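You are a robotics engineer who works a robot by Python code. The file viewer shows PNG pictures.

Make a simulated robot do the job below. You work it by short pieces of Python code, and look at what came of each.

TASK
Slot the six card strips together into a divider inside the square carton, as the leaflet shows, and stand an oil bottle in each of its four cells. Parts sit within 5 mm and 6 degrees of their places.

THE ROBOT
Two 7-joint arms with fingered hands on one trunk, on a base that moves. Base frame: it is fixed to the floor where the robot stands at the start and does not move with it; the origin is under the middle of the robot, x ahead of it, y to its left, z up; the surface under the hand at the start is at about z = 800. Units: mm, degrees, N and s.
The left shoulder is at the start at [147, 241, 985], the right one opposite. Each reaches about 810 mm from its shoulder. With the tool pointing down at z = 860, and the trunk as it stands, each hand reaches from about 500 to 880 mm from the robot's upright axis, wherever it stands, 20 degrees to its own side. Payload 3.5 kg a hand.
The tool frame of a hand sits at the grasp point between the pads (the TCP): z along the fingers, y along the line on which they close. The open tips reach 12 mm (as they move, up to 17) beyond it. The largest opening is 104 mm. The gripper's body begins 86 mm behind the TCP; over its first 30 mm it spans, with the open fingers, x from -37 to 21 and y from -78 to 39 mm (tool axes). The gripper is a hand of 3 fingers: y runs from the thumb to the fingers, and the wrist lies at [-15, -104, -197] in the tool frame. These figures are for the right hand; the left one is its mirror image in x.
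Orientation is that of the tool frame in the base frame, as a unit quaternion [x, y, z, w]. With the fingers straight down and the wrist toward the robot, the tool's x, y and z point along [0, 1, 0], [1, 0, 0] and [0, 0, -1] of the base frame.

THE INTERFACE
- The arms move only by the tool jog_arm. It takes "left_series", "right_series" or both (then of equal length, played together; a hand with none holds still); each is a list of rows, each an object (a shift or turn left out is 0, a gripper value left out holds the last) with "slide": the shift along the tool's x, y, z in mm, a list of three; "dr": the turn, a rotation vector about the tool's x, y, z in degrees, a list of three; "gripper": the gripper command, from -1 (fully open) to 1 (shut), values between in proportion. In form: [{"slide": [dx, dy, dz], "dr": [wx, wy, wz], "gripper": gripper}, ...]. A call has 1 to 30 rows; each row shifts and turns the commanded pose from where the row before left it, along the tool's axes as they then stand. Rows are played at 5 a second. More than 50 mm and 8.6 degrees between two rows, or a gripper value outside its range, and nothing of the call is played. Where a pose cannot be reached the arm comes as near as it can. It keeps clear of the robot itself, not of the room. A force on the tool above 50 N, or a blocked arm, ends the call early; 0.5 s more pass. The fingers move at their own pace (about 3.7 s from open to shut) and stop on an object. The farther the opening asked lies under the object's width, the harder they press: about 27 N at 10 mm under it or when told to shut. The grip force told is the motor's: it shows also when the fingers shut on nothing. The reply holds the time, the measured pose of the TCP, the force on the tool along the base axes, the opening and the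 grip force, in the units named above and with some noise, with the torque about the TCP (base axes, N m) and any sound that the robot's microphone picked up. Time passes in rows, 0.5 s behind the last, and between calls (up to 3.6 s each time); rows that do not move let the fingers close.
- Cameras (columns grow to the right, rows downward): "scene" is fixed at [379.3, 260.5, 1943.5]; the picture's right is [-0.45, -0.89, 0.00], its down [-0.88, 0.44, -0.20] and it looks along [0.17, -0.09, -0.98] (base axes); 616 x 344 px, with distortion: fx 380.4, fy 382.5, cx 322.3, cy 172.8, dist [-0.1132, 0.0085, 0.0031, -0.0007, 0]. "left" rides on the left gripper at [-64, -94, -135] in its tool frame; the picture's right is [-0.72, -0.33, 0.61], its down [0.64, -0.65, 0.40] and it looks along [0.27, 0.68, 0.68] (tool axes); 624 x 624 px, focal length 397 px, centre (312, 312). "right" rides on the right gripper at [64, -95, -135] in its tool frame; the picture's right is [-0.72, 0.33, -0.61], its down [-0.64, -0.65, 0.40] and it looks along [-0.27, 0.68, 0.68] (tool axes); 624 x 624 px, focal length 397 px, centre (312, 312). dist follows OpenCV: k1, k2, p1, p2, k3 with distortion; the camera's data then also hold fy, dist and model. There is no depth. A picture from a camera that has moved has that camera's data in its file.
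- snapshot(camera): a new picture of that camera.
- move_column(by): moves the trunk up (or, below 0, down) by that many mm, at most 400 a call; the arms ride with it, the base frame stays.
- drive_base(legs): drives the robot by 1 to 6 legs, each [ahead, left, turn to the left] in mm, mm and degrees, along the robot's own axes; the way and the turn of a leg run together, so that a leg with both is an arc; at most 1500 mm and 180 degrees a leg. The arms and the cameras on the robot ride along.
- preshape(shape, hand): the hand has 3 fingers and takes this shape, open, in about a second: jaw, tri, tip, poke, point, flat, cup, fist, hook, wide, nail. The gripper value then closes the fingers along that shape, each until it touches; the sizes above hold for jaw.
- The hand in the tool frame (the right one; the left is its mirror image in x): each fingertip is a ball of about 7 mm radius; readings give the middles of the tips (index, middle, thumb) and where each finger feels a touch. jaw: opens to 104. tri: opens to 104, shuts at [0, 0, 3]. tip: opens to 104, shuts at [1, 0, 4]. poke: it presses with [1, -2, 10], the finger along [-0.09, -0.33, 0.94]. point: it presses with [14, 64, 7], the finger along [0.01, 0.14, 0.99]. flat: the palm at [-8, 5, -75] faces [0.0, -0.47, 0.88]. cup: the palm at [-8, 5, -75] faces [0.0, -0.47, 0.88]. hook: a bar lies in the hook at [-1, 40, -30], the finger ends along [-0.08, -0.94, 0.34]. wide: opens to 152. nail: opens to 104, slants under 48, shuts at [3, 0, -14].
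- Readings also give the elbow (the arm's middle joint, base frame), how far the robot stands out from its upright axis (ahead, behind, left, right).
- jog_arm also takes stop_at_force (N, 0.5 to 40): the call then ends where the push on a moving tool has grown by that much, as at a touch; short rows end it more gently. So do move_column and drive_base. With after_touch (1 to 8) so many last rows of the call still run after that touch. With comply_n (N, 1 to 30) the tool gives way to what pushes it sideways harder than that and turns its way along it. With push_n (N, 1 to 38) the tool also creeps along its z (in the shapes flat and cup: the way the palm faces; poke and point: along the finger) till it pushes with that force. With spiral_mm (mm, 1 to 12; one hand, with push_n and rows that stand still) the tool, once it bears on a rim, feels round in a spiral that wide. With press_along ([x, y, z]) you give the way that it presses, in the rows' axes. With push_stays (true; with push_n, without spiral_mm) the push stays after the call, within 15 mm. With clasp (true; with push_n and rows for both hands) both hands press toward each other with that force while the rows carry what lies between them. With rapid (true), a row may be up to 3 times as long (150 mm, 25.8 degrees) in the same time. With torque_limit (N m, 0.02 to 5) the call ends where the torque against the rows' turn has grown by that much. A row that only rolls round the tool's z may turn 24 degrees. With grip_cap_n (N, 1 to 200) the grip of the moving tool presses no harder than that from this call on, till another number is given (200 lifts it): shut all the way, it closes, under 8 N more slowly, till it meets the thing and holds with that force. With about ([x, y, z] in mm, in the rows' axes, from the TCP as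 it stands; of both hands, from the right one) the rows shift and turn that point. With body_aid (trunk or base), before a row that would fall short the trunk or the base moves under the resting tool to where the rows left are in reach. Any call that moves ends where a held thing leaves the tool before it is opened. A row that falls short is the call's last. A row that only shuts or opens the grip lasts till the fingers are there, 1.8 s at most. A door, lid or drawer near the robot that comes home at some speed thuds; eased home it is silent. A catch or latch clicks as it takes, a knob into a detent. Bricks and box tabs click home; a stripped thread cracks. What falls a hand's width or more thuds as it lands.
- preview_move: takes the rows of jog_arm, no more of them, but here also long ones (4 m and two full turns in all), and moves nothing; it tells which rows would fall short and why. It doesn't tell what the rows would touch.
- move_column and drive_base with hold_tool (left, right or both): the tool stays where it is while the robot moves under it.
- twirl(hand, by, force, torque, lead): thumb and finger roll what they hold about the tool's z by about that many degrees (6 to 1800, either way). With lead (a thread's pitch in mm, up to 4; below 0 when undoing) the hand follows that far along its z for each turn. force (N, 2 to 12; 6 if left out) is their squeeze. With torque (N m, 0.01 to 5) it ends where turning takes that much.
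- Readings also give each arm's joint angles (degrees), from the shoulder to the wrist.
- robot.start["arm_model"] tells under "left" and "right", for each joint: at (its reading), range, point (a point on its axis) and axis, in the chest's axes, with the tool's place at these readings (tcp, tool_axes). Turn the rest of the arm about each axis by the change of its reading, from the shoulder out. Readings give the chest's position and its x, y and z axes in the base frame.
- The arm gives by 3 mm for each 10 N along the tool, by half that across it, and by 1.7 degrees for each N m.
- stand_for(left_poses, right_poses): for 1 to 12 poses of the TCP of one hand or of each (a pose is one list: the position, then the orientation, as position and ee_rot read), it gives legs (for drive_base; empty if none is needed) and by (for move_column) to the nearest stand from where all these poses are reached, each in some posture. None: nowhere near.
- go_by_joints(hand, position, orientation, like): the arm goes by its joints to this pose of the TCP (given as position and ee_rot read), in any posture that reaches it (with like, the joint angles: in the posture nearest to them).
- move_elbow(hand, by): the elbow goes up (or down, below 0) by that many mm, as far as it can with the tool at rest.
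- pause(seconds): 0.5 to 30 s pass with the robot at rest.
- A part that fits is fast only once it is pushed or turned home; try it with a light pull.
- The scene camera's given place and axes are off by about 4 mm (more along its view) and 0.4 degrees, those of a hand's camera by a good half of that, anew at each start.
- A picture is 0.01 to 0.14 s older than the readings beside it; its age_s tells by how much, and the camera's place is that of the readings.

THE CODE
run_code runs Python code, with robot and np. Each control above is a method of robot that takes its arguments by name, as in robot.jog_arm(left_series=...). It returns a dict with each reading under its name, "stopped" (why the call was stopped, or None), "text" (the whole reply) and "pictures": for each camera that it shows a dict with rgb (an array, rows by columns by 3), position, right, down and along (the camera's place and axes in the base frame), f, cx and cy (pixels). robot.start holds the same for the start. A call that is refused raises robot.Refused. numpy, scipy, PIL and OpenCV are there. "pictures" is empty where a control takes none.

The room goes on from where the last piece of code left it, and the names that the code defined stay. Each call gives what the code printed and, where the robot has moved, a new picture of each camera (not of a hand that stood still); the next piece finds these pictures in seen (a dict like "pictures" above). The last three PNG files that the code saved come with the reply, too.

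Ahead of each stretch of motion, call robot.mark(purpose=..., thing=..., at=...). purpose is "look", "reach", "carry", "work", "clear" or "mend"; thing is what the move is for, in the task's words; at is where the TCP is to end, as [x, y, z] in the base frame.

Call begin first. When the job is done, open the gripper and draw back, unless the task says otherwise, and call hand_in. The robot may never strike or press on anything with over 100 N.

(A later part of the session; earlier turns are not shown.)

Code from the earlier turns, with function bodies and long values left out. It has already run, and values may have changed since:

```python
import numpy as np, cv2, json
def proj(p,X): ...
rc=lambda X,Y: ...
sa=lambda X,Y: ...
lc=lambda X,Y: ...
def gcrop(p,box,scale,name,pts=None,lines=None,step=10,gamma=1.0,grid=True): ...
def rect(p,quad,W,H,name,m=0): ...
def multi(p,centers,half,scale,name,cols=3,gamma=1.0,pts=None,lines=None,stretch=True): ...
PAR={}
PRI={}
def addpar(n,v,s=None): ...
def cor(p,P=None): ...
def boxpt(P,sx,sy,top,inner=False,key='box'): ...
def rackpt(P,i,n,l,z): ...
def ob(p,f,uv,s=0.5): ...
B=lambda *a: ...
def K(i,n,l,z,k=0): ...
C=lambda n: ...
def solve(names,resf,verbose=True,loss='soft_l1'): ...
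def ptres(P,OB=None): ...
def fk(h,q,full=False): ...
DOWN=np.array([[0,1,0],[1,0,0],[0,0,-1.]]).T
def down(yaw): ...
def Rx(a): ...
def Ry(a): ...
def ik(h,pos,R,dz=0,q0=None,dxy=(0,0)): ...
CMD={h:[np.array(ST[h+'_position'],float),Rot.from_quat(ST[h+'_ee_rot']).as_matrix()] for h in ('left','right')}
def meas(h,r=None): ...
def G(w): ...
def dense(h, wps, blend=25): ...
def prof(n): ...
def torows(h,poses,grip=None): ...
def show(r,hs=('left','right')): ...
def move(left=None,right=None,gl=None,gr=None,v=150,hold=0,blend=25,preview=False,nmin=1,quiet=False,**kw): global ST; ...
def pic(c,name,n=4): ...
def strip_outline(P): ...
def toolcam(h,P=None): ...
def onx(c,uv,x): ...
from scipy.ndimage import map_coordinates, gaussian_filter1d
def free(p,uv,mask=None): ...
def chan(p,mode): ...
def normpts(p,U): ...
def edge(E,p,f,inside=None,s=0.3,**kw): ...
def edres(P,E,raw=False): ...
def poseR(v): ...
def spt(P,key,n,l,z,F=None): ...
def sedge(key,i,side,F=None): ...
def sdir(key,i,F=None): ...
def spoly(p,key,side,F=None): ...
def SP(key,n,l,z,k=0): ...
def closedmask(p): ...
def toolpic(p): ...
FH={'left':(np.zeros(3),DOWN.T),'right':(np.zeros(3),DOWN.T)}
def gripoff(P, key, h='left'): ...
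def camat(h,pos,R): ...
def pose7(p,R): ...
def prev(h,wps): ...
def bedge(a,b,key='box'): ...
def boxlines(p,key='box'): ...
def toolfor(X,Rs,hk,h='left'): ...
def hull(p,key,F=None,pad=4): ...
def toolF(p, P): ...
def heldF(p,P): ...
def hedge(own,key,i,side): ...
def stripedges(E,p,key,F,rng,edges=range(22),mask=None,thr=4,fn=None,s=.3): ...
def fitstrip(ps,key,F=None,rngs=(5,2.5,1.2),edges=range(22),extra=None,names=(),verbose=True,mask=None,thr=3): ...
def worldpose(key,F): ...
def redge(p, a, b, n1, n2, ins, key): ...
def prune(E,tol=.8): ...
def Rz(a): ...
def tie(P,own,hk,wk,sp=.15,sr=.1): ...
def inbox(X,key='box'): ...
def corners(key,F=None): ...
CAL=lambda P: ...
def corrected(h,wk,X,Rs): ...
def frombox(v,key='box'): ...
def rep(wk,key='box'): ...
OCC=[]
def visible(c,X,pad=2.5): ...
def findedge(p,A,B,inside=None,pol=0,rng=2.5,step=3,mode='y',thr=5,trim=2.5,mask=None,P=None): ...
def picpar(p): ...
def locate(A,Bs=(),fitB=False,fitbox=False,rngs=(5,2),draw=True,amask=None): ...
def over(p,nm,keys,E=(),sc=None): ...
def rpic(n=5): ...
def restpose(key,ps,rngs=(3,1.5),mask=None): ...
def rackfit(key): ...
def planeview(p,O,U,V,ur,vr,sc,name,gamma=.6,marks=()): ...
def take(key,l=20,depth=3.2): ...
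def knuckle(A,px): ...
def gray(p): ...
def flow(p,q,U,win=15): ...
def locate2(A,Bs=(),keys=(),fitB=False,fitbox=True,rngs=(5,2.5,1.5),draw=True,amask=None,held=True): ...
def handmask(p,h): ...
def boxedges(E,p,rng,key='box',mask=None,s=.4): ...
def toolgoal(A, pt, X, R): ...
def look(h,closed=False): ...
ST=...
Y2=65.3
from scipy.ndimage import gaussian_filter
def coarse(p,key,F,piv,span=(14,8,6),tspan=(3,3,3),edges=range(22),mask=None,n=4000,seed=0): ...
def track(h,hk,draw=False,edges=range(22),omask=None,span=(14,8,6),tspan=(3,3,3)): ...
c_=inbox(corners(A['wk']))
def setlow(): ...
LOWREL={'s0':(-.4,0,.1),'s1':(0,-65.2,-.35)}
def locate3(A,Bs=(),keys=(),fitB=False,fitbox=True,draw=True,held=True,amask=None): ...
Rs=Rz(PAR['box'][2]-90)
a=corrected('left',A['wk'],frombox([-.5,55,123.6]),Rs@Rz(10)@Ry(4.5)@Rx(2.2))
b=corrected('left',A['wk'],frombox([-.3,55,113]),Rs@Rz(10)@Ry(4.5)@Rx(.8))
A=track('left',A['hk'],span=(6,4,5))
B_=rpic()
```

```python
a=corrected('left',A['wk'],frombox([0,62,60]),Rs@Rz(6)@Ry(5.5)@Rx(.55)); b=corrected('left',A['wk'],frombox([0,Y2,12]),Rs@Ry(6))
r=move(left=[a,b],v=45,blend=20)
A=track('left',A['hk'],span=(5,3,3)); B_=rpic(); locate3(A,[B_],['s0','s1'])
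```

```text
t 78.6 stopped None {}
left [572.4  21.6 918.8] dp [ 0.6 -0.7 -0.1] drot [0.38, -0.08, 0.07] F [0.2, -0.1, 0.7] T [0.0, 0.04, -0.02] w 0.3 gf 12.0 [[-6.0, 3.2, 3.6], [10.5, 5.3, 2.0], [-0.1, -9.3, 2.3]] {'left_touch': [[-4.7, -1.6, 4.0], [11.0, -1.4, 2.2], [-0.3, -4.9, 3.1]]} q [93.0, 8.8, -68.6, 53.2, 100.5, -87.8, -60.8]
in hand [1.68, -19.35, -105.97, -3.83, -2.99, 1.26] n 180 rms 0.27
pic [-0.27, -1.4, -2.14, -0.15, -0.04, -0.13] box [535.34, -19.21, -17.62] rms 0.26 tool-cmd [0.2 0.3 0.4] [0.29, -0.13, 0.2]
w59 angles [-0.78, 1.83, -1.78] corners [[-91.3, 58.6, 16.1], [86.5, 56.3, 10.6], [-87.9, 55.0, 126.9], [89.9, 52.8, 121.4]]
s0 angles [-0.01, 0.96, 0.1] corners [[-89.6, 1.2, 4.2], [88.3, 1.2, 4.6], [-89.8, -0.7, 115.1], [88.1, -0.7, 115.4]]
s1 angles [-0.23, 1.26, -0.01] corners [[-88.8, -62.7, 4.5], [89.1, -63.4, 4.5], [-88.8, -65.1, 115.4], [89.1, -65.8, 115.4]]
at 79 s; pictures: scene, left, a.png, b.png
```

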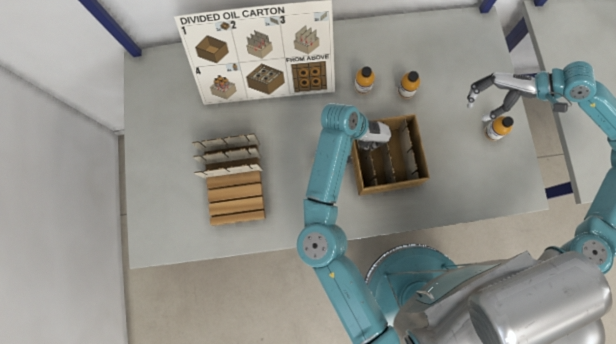

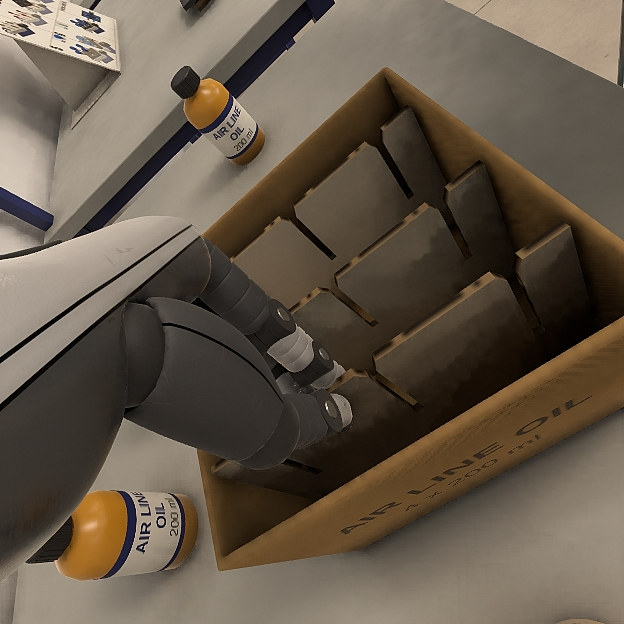

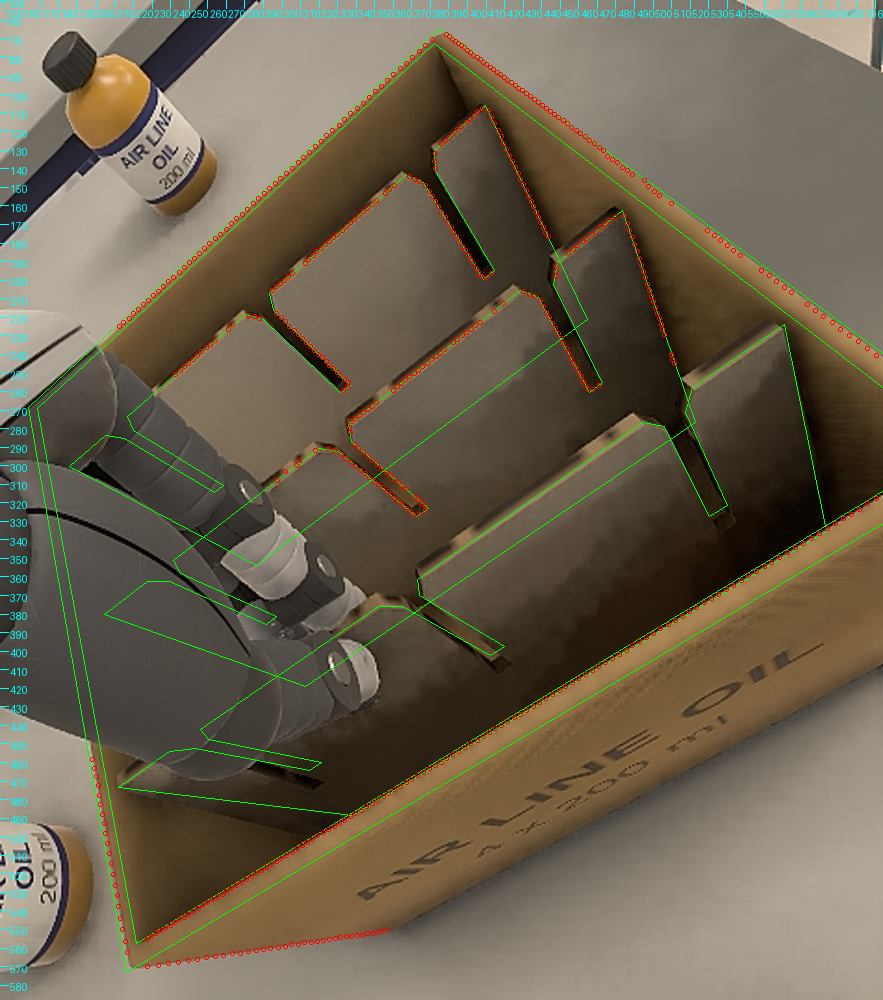

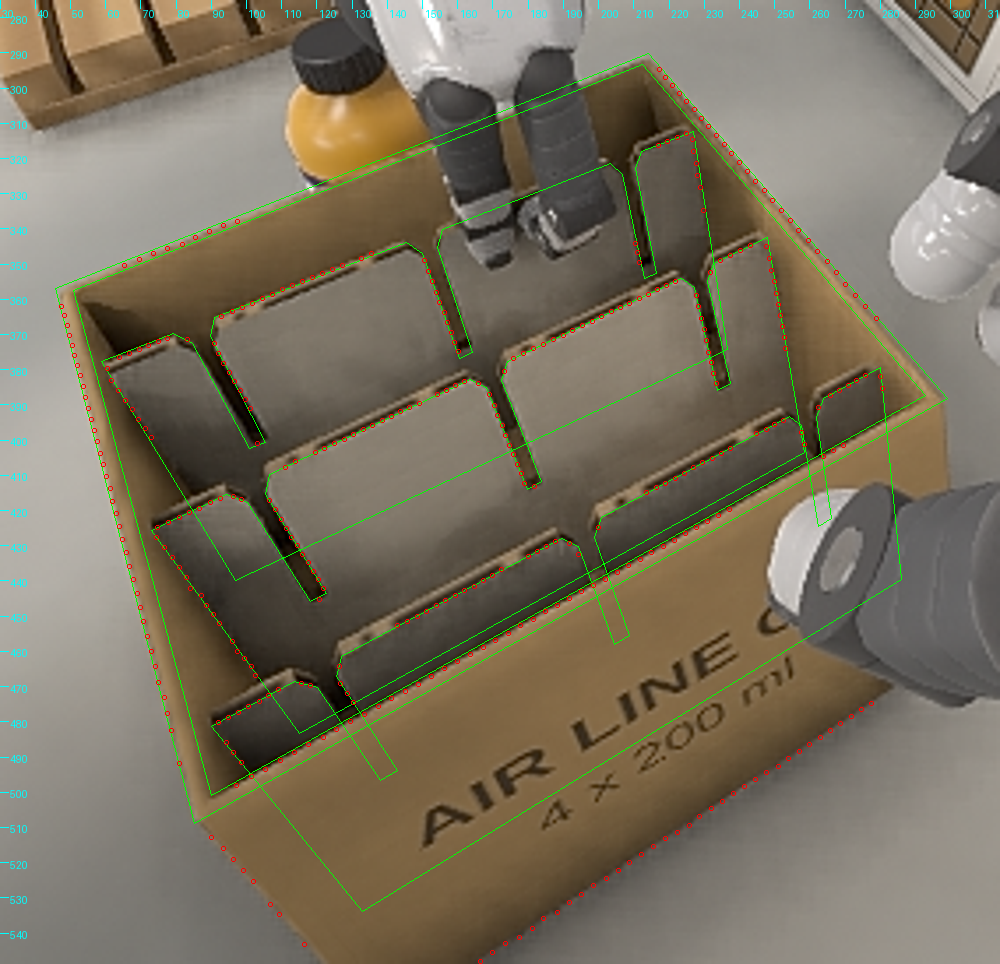

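```python
def chan(p,mode):
    k='_'+mode+'2'
    if k not in p:
        a=np.asarray(p['rgb'],float)
        p[k]=22*np.sqrt(a@[.3,.59,.11]+6) if mode=='y' else (a[...,2] if mode=='b' else a[...,0]-a[...,2])
    return p[k]
def gray(p):
    g=np.log(np.asarray(p['rgb'],float)@[.3,.59,.11]+15); g=g-gaussian_filter(g,8); return np.clip(128+g*110,0,255).astype(np.uint8)
def wallmask(h):
    c=cor(camat(h,*CMD[h])); o=inbox(c['position']); out=[]; W,H,t=PAR['boxdim']
    for k in (0,1):
        if abs(o[k])>W/2-t:
            s=np.sign(o[k]); X=np.array([frombox(([s*a,b,z] if k==0 else [b,s*a,z])) for a in (W/2-t-3,W/2) for b in np.linspace(-W/2,W/2,20) for z in (H+3,60,0)])
            X=X[(X-c['position'])@c['along']>15]; out.append(cv2.convexHull(np.float32(proj(c,X)))[:,0])
    return out
A=track('left','h57',span=None,edges=range(21),omask=wallmask('left')); B_=rpic(8); locate3(A,[B_],[],draw=False)
gcrop(A,(200,200,624,510),3.3,'a.png',lines=[spoly(A['T'],A['hk'],-1,FH['left'])],pts=np.vstack([e[2] for e in A['E']]),gamma=.5)
multi(A,[(540,330),(418,407),(318,470)],14,16,'b.png',lines=[spoly(A['T'],A['hk'],-1,FH['left'])],gamma=.7)
over(B_,'c.png',[A['wk']],A['EB'])
```

```text
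in hand [-10.19, -16.47, -106.21, -2.57, 3.91, 2.55] n 162 rms 0.29
pic [0.02, -1.43, -1.98, -0.13, -0.18, -0.15] box [535.33, -19.42, -17.6] rms 0.33 tool-cmd [0.2 0.1 0.4] [0.16, -0.17, 0.25]
w61 angles [-0.11, 8.74, -0.53] corners [[-89.3, 69.1, 14.7], [88.6, 69.0, 13.0], [-88.3, 52.2, 124.3], [89.6, 52.2, 122.6]]
at 79 s; pictures: a.png, b.png, c.png
```

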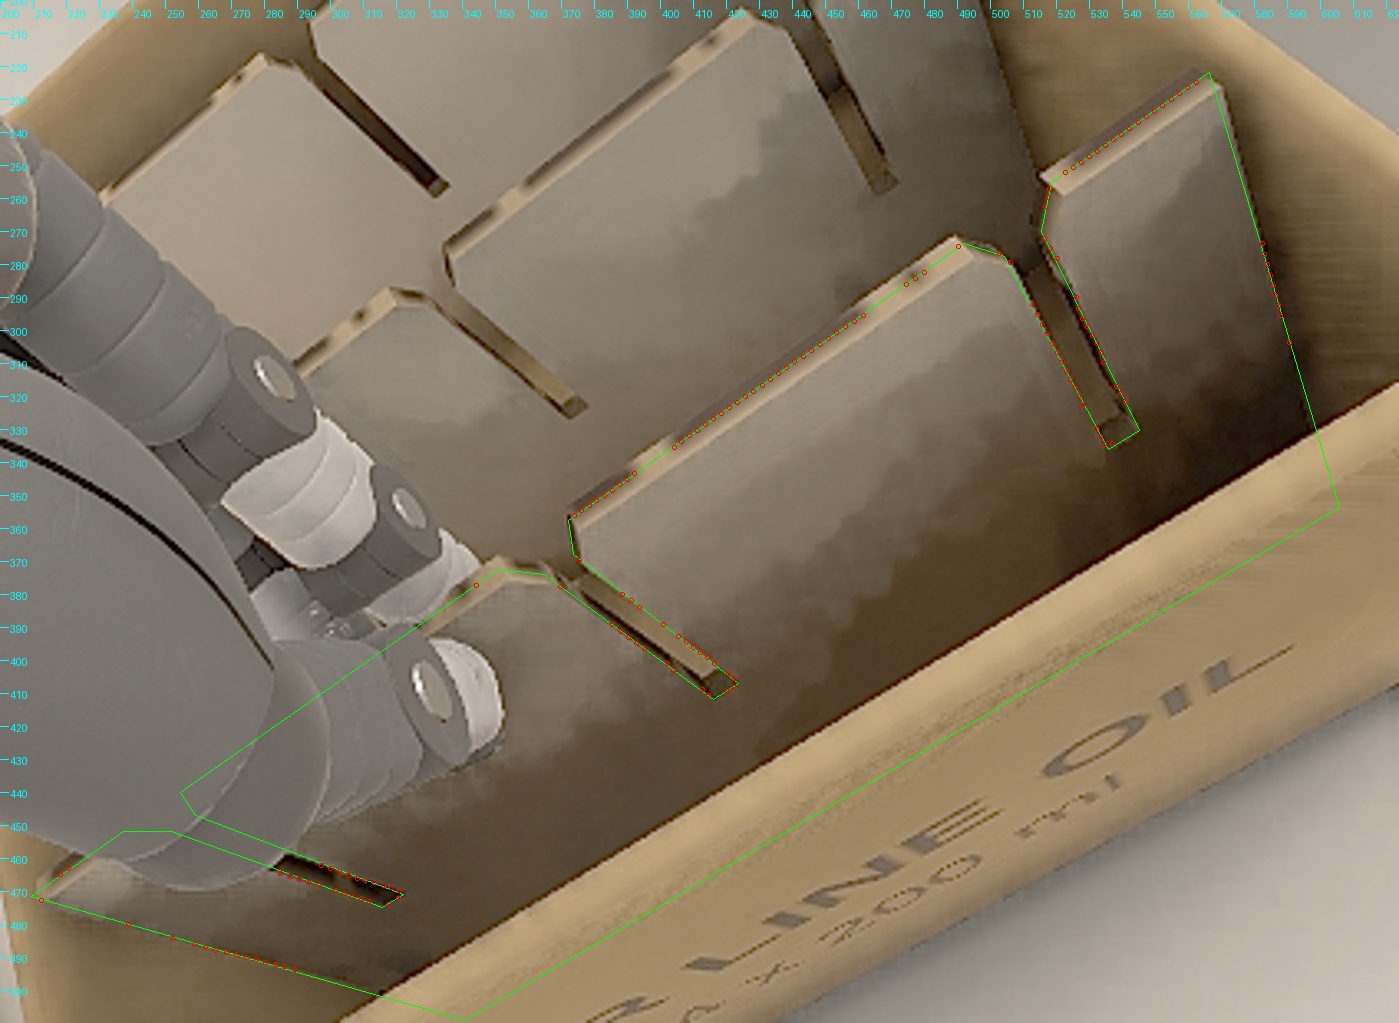

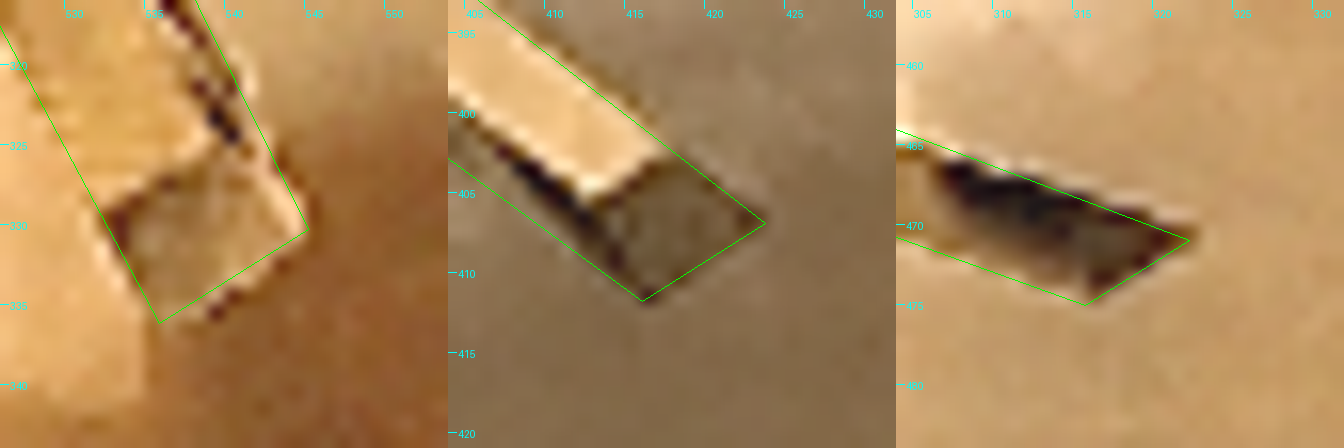

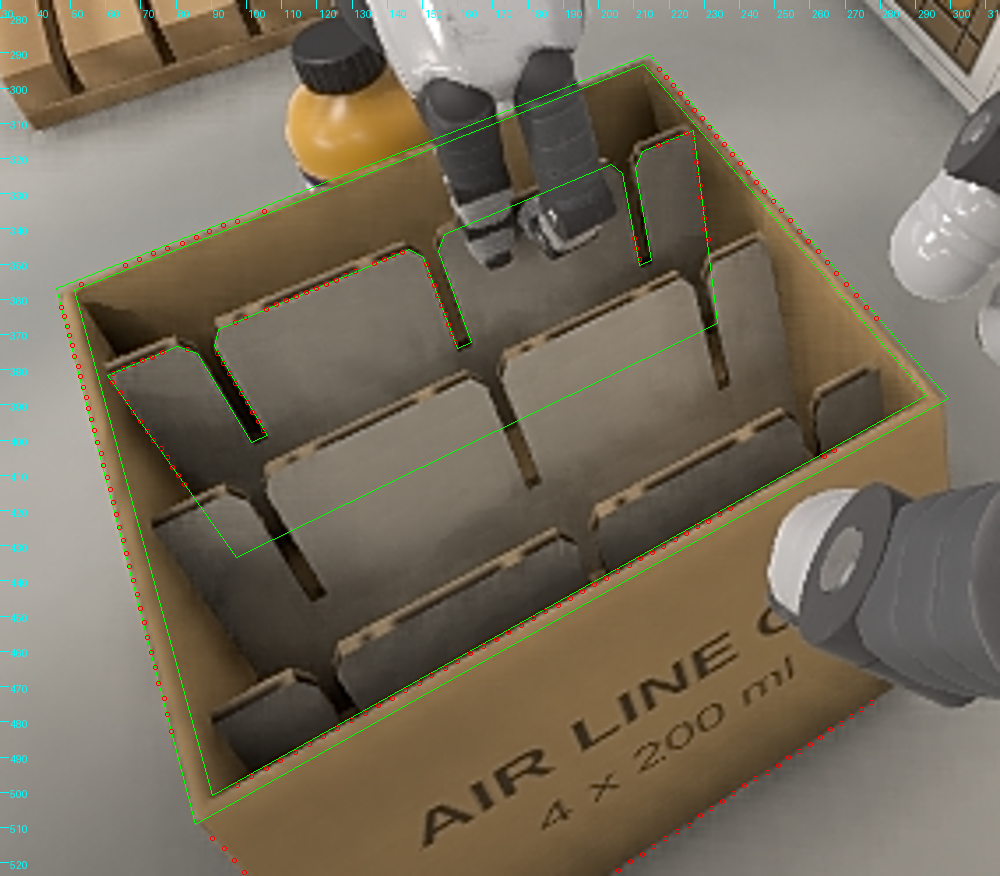

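```python
def findfirst(p,A,B,inside,rng=2.5,step=3,thr=3,trim=2.5,mask=None):
    c=cor(p); A=np.array(A);B=np.array(B)
    if (np.array([A,B])-c['position']).dot(c['along']).min()<20: return np.zeros((0,2))
    a,b=proj(c,[A,B]); ln=np.linalg.norm(b-a)
    if ln<2*trim+0.5: return np.zeros((0,2))
    ts=np.linspace(trim/ln,1-trim/ln,max(1,min(150,int(ln/step)))) if ln>2*step else np.array([.5])
    X=A+ts[:,None]*(B-A)
    if 'id' in p or p['cam']=='scene': X=X[visible(c,X)]
    if not len(X): return np.zeros((0,2))
    U=proj(c,X); d=(b-a)/ln; n=np.array([-d[1],d[0]])
    if (proj(c,(A+B)/2+inside)[0]-proj(c,(A+B)/2)[0])@n<0: n=-n
    img=chan(p,'y'); s=np.arange(-rng-1.5,rng+1.51,.25); out=[]
    for u in U:
        if not free(p,u,mask): continue
        g=0
        for k in (-1.5,-.5,.5,1.5):
            q=u+k*d+s[:,None]*n; g=g+map_coordinates(img,[q[:,1]-.5,q[:,0]-.5],order=1,mode='nearest')/4
        g=np.abs(gaussian_filter1d(g,2,order=1)*4); lim=max(thr,.36*g.max())
        I=[i for i in range(6,len(s)-6) if g[i]>=lim and g[i]>=g[i-1] and g[i]>=g[i+1]]
        if I: i=I[-1]; out.append(u+(s[i]+.125*(g[i-1]-g[i+1])/(g[i-1]-2*g[i]+g[i+1]-1e-9))*n)
    return np.array(out).reshape(-1,2)
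def stripedges(E,p,key,F,rng,edges=range(22),mask=None,thr=3,fn=None,s=.3):
    c=cor(p); o=spt(PAR,key,0,0,0,F); sd_=np.sign((c['position']-o)@(spt(PAR,key,1,0,0,F)-o))
    for i in edges:
        f=sedge(key,i,sd_,F); A,B=f(PAR); ins=sdir(key,i,F); v=c['position']-(A+B)/2; vis=-(v@ins)/np.linalg.norm(v)
        wpx=vis*PAR['sd'][3]*p['f']/np.linalg.norm(v)
        if 0.15<wpx<1.0: continue
        U=findfirst(p,A,B,ins,rng=max(rng,2),trim=max(2,rng*.7) if i not in (4,10,16) else 1.5,mask=mask,thr=thr)
        if len(U): E.append((p,f,U,normpts(p,U),s*max(1,np.sqrt(len(U)/4))))
A=track('left','h57',span=None,edges=range(21),omask=wallmask('left')); B_=rpic(8); locate3(A,[B_],['s0','s1'])
gcrop(A,(200,200,624,510),3.3,'c.png',lines=[spoly(A['T'],A['hk'],-1,FH['left'])],pts=np.vstack([e[2] for e in A['E']]),gamma=.5)
```

```text
in hand [-8.1, -16.28, -107.74, -2.66, 2.15, 2.7] n 222 rms 0.18
pic [-0.37, -1.57, -2.03, -0.15, -0.03, -0.11] box [535.26, -19.4, -17.64] rms 0.22 tool-cmd [0.1 0.1 0.4] [0.3, -0.14, 0.18]
w63 angles [-0.12, 7.12, -0.48] corners [[-89.2, 67.4, 13.0], [88.6, 67.3, 11.5], [-88.4, 53.7, 123.0], [89.5, 53.5, 121.5]]
s0 angles [0.1, -0.09, -0.01] corners [[-89.7, -0.2, 3.8], [88.1, 0.1, 3.8], [-89.7, -0.0, 114.7], [88.2, 0.3, 114.7]]
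s1 angles [-0.2, 1.43, 0.02] corners [[-88.7, -62.4, 4.7], [89.2, -63.0, 4.8], [-88.8, -65.2, 115.6], [89.1, -65.8, 115.6]]
at 79 s; pictures: a.png, b.png, c.png
```

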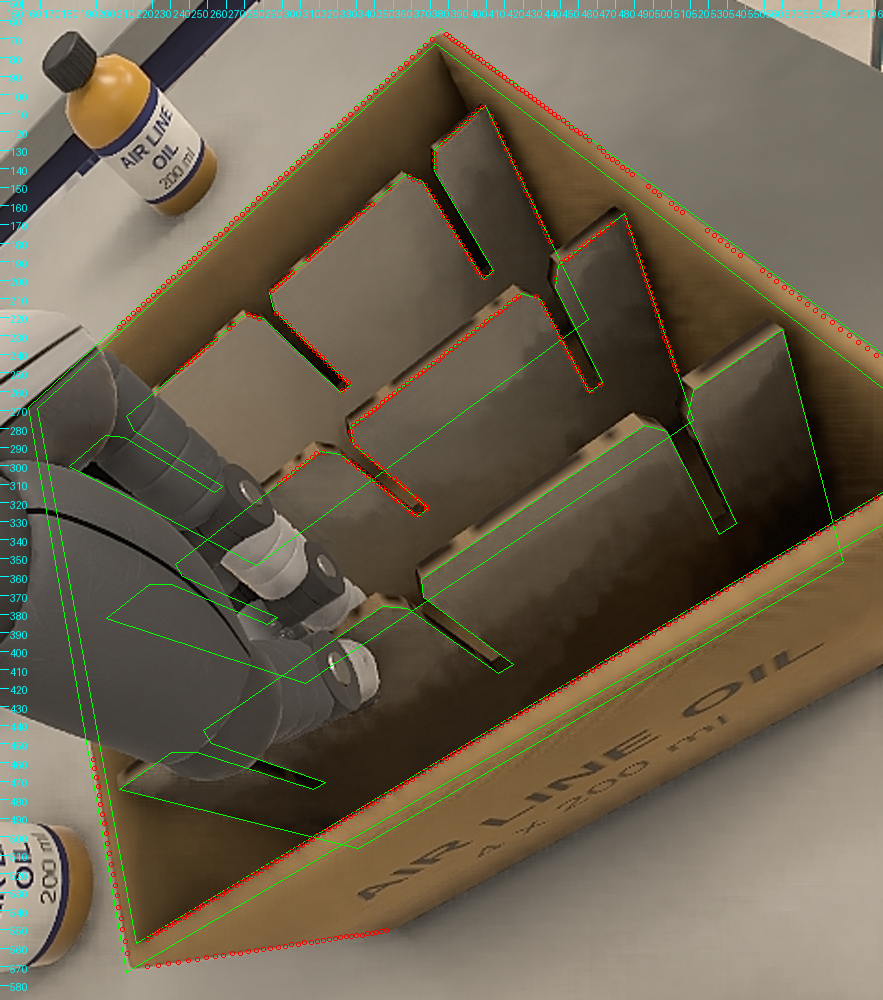

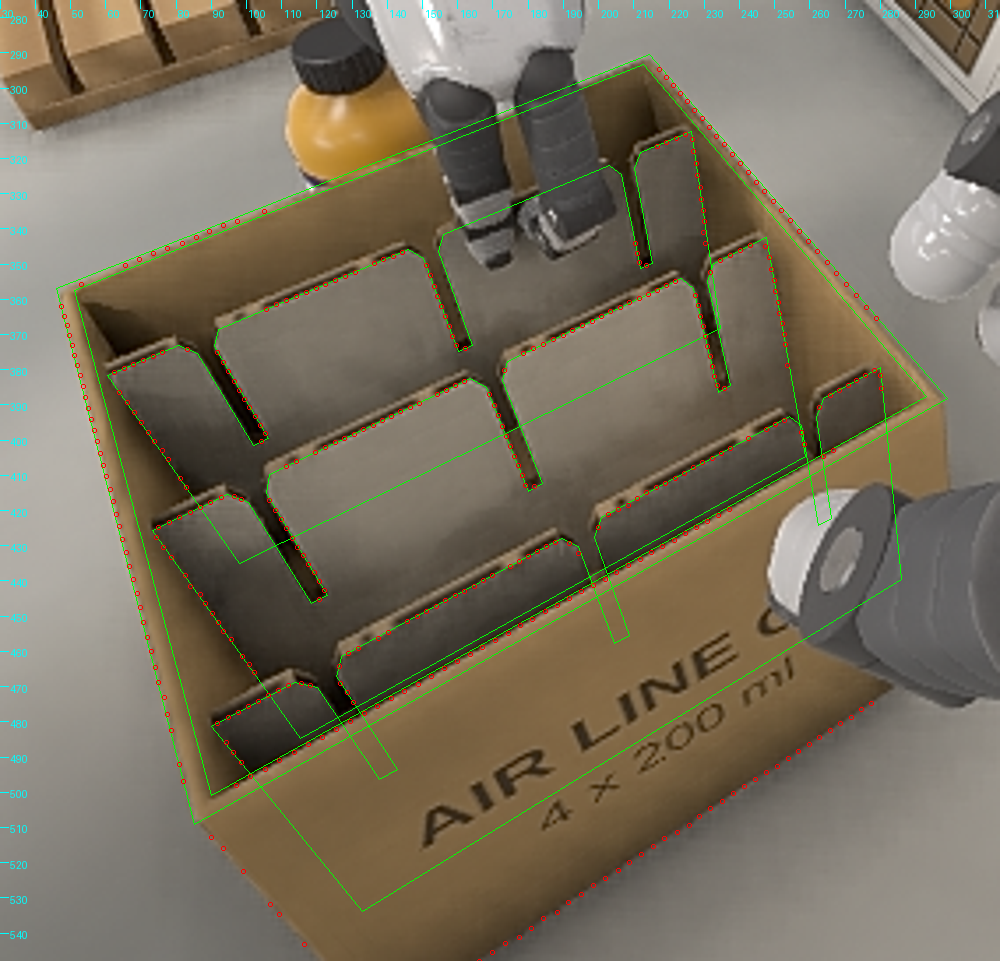

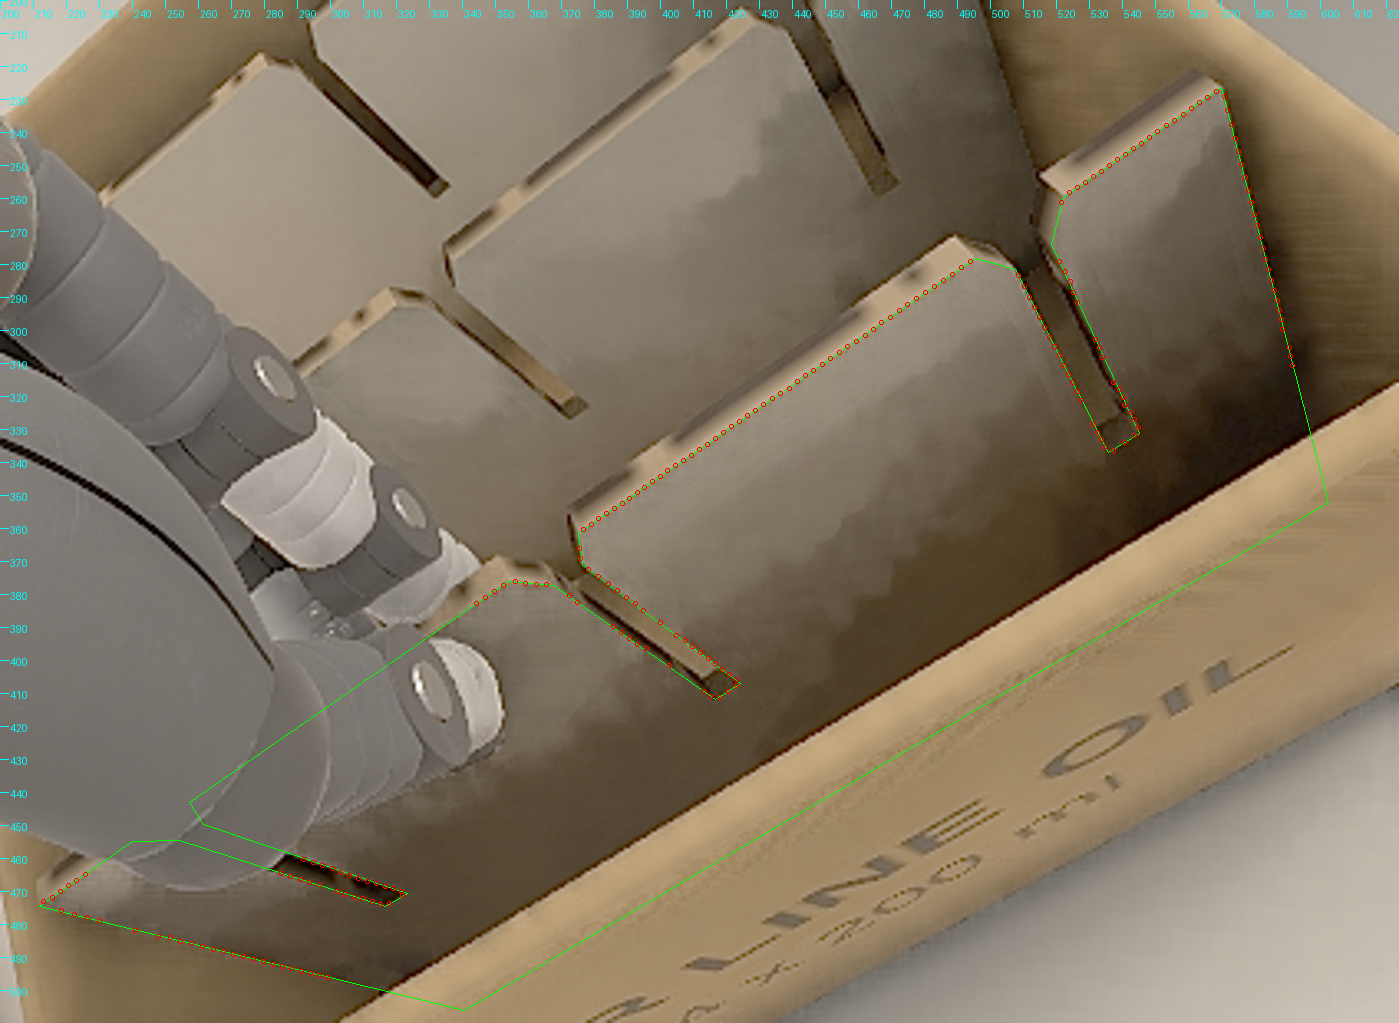

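```python
Rs=Rz(PAR['box'][2]-90); Y2=65.2
r=move(left=[corrected('left',A['wk'],frombox([0,Y2,7.5]),Rs@Ry(6)),corrected('left',A['wk'],frombox([0,Y2,3.9]),Rs@Ry(6))],v=10,blend=2,hold=3,stop_at_force=2.5)
A=track('left',A['hk'],span=None,edges=range(21),omask=wallmask('left')); B_=rpic(8); locate3(A,[B_],['s0'],draw=False)
gcrop(A,(200,200,624,510),3.,'c.png',lines=[spoly(A['T'],A['hk'],-1,FH['left'])],pts=np.vstack([e[2] for e in A['E']]),gamma=.5)
```

```text
t 81.0 stopped None {}
left [571.7  23.3 911.4] dp [0.5 0.8 0.3] drot [0.46, 0.17, 0.04] F [-0.3, 0.2, -0.5] T [0.04, 0.0, 0.04] w 0.3 gf 11.5 [[-6.0, 3.2, 3.6], [10.5, 5.3, 2.0], [-0.1, -9.3, 2.3]] {'left_mean force': [0.04, -0.03, 0.14], 'left_touch': [[-4.9, -0.6, 4.1], [10.9, 0.2, 2.0], [-0.1, -4.5, 3.2]]} q [91.7, 9.5, -68.1, 54.1, 100.5, -86.8, -61.4]
in hand [-8.13, -16.18, -107.75, -2.6, 2.18, 2.77] n 209 rms 0.18
pic [1.16, -0.98, -0.56, -0.09, -0.08, -0.1] box [535.24, -19.45, -17.59] rms 0.23 tool-cmd [0.3 0.3 0.9] [0.42, -0.01, 0.16]
w65 angles [-0.05, 6.07, -0.07] corners [[-88.9, 65.7, 4.6], [89.0, 65.6, 4.4], [-88.8, 53.9, 114.8], [89.1, 53.8, 114.6]]
s0 angles [0.08, -0.05, -0.03] corners [[-89.8, -0.1, 3.9], [88.1, 0.2, 3.8], [-89.7, -0.0, 114.8], [88.2, 0.2, 114.7]]
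at 81 s; pictures: scene, left, c.png
```

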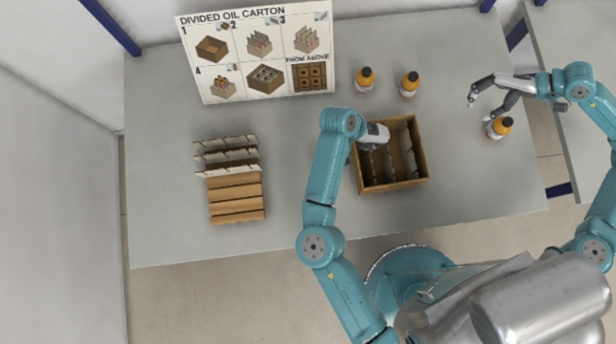

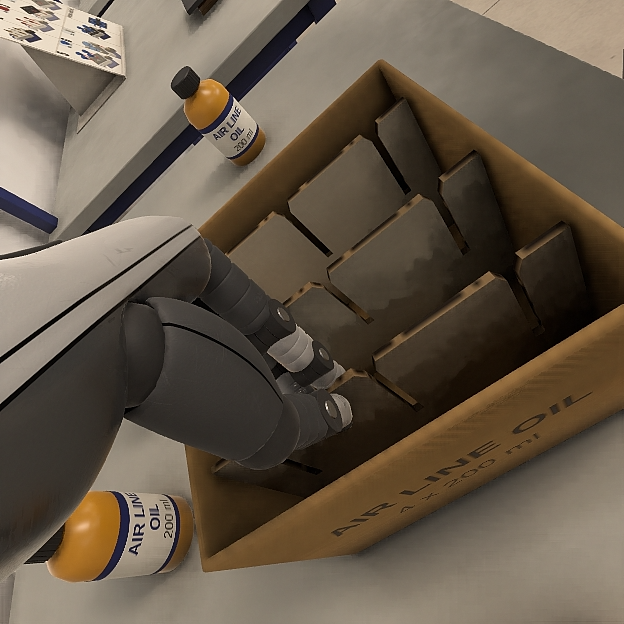

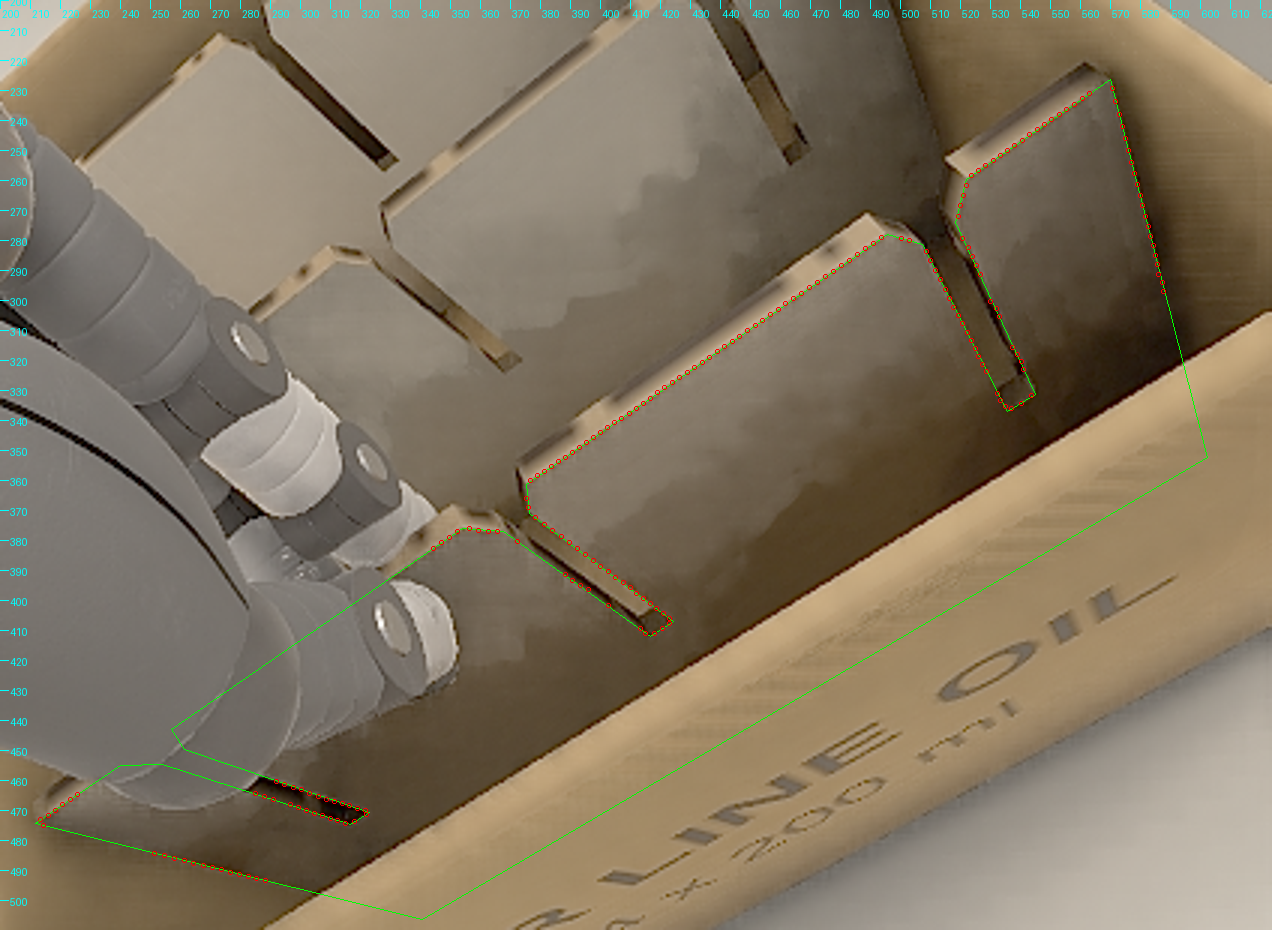

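```python
r=move(left=[(CMD['left'][0]-[0,0,.6],None)],hold=3,gl=lambda u:None if u<.7 else 10)
A=track('left',A['hk'],span=(3,5,1),tspan=(7,1,1),edges=range(21),omask=wallmask('left')); B_=rpic(8); locate3(A,[B_],['s0'])
o,Rt=toolF(A,PAR); print(inbox(o+np.array(ST['left_fingertips'])@Rt.T))
```

```text
t 82.7 stopped None {}
left [571.8  21.3 909.5] dp [ 0.6 -1.2 -1. ] drot [0.33, 0.07, 0.04] F [0.4, 0.2, 0.6] T [0.0, -0.01, -0.03] w 8.2 gf 0.0 [[-6.1, 12.5, 3.5], [10.9, 10.7, 4.2], [0.2, -13.1, 3.4]] {'left_mean force': [-0.15, -0.23, 0.46]} q [91.6, 9.5, -68.2, 54.1, 100.4, -86.7, -61.4]
in hand [-8.57, -16.12, -106.99, -2.24, 4.8, 2.81] n 219 rms 0.17
pic [0.32, -0.82, -1.81, -0.12, -0.14, -0.09] box [535.15, -19.42, -17.59] rms 0.21 tool-cmd [0.2 0.4 0.4] [0.4, -0.02, 0.18]
w67 angles [0.19, 8.7, -0.02] corners [[-88.9, 65.7, 4.2], [89.0, 66.3, 4.1], [-88.8, 48.9, 113.8], [89.1, 49.5, 113.7]]
s0 angles [0.08, 0.02, -0.04] corners [[-89.7, 0.0, 3.9], [88.2, 0.3, 3.8], [-89.6, -0.0, 114.8], [88.3, 0.2, 114.7]]
[[ 16.2  38.7 105.6]
 [ 33.   41.4 104.3]
 [ 21.3  64.5 107.2]]
at 83 s; pictures: scene, left, a.png, b.png
```

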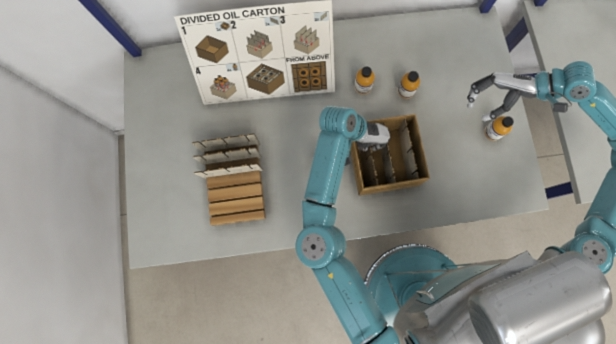

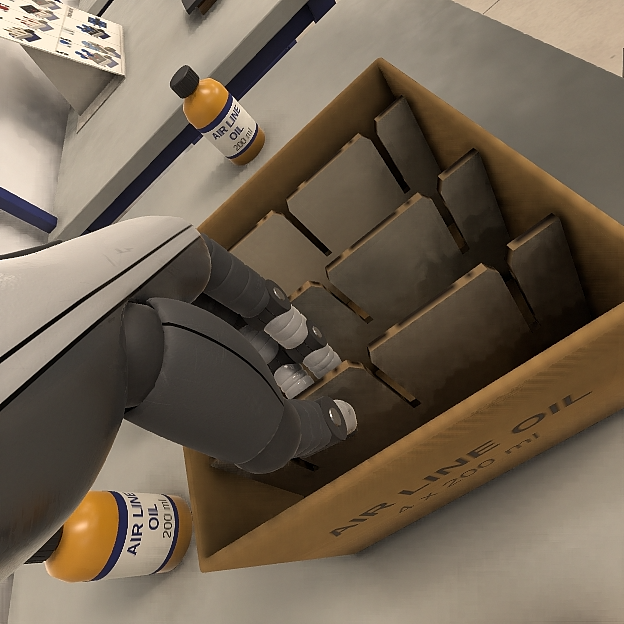

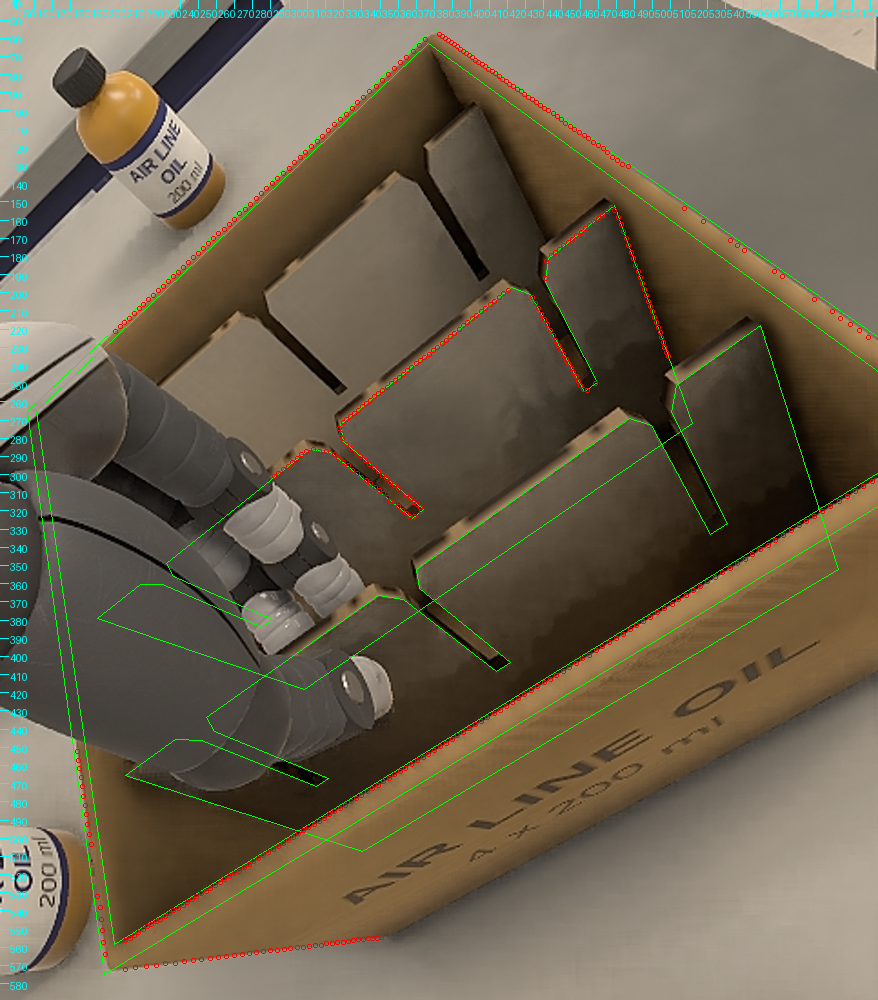

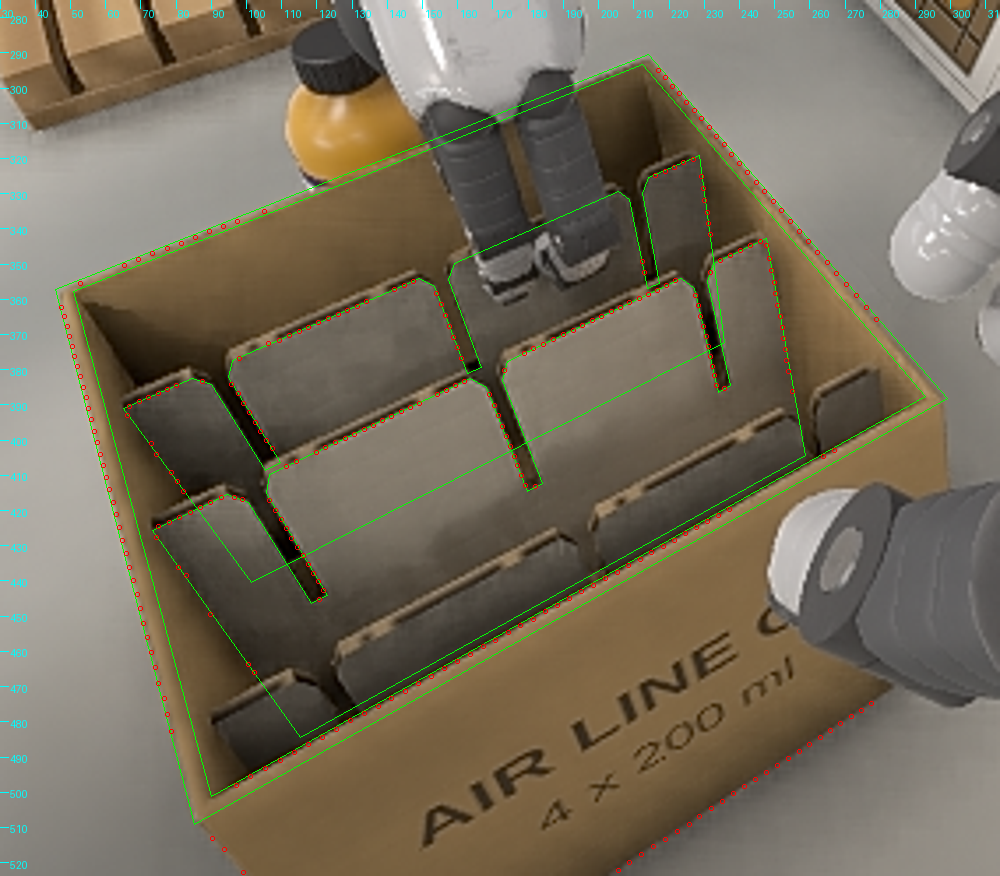

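```python
mt=np.array(ST['left_fingertips'][1]); tb=inbox(o+Rt@mt)
w1=toolgoal(A,mt,frombox([tb[0],48,105.6]),Rs@Ry(12.5)@DOWN); w2=toolgoal(A,mt,frombox([tb[0],54.9,106.3]),Rs@Ry(17)@DOWN)
move(left=[w1,w2],v=25,preview=True)
LOWREL['s2']=(0,66,.2); addpar('s2',np.zeros(6),1); setlow(); OCC.append('s2')
r=move(left=[w1,w2],v=25,hold=6)
A=look('left'); B_=rpic(8); locate3(A,[B_],['s0','s1','s2'],held=False)
o,Rt=toolF(A,PAR); print(inbox(o+np.array(ST['left_fingertips'])@Rt.T))
```

```text
16 every row is in reach
left fingertips at the last pose, as now bent (base frame): [[566.0, 27.0, 906.0], [583.0, 23.0, 907.0], [579.0, 48.0, 915.0]]
t 87.2 stopped None {}
left [575.6  34.9 913.1] dp [ 0.2  0.3 -1.1] drot [0.19, 0.2, -0.15] F [0.0, -0.9, -0.2] T [0.02, -0.01, 0.02] w 9.6 gf 0.0 [[-6.1, 12.5, 3.5], [10.8, 11.7, 4.1], [0.2, -13.1, 3.4]] {'left_mean force': [-0.1, 0.02, -0.01]} q [95.5, 7.8, -73.2, 56.9, 93.6, -89.5, -59.5]
pic [-0.43, -0.2, -0.57, -0.15, 0.12, -0.05] box [535.27, -19.23, -17.65] rms 0.24 tool-cmd [0.1 0.9 0.6] [0.13, -0.05, -0.09]
s0 angles [0.09, -0.04, -0.01] corners [[-89.7, -0.2, 3.8], [88.2, 0.1, 3.7], [-89.7, -0.1, 114.7], [88.2, 0.2, 114.6]]
s1 angles [-0.2, 1.11, 0.01] corners [[-88.7, -63.0, 4.5], [89.2, -63.6, 4.5], [-88.8, -65.2, 115.4], [89.1, -65.8, 115.4]]
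s2 angles [0.27, 0.12, -0.01] corners [[-88.9, 65.2, 3.1], [89.0, 66.1, 3.1], [-88.9, 65.0, 114.0], [89.0, 65.8, 114.0]]
[[ 15.6  53.3 106.6]
 [ 32.5  54.2 106.2]
 [ 22.1  77.8 114.1]]
at 88 s; pictures: scene, left, a.png, b.png
```

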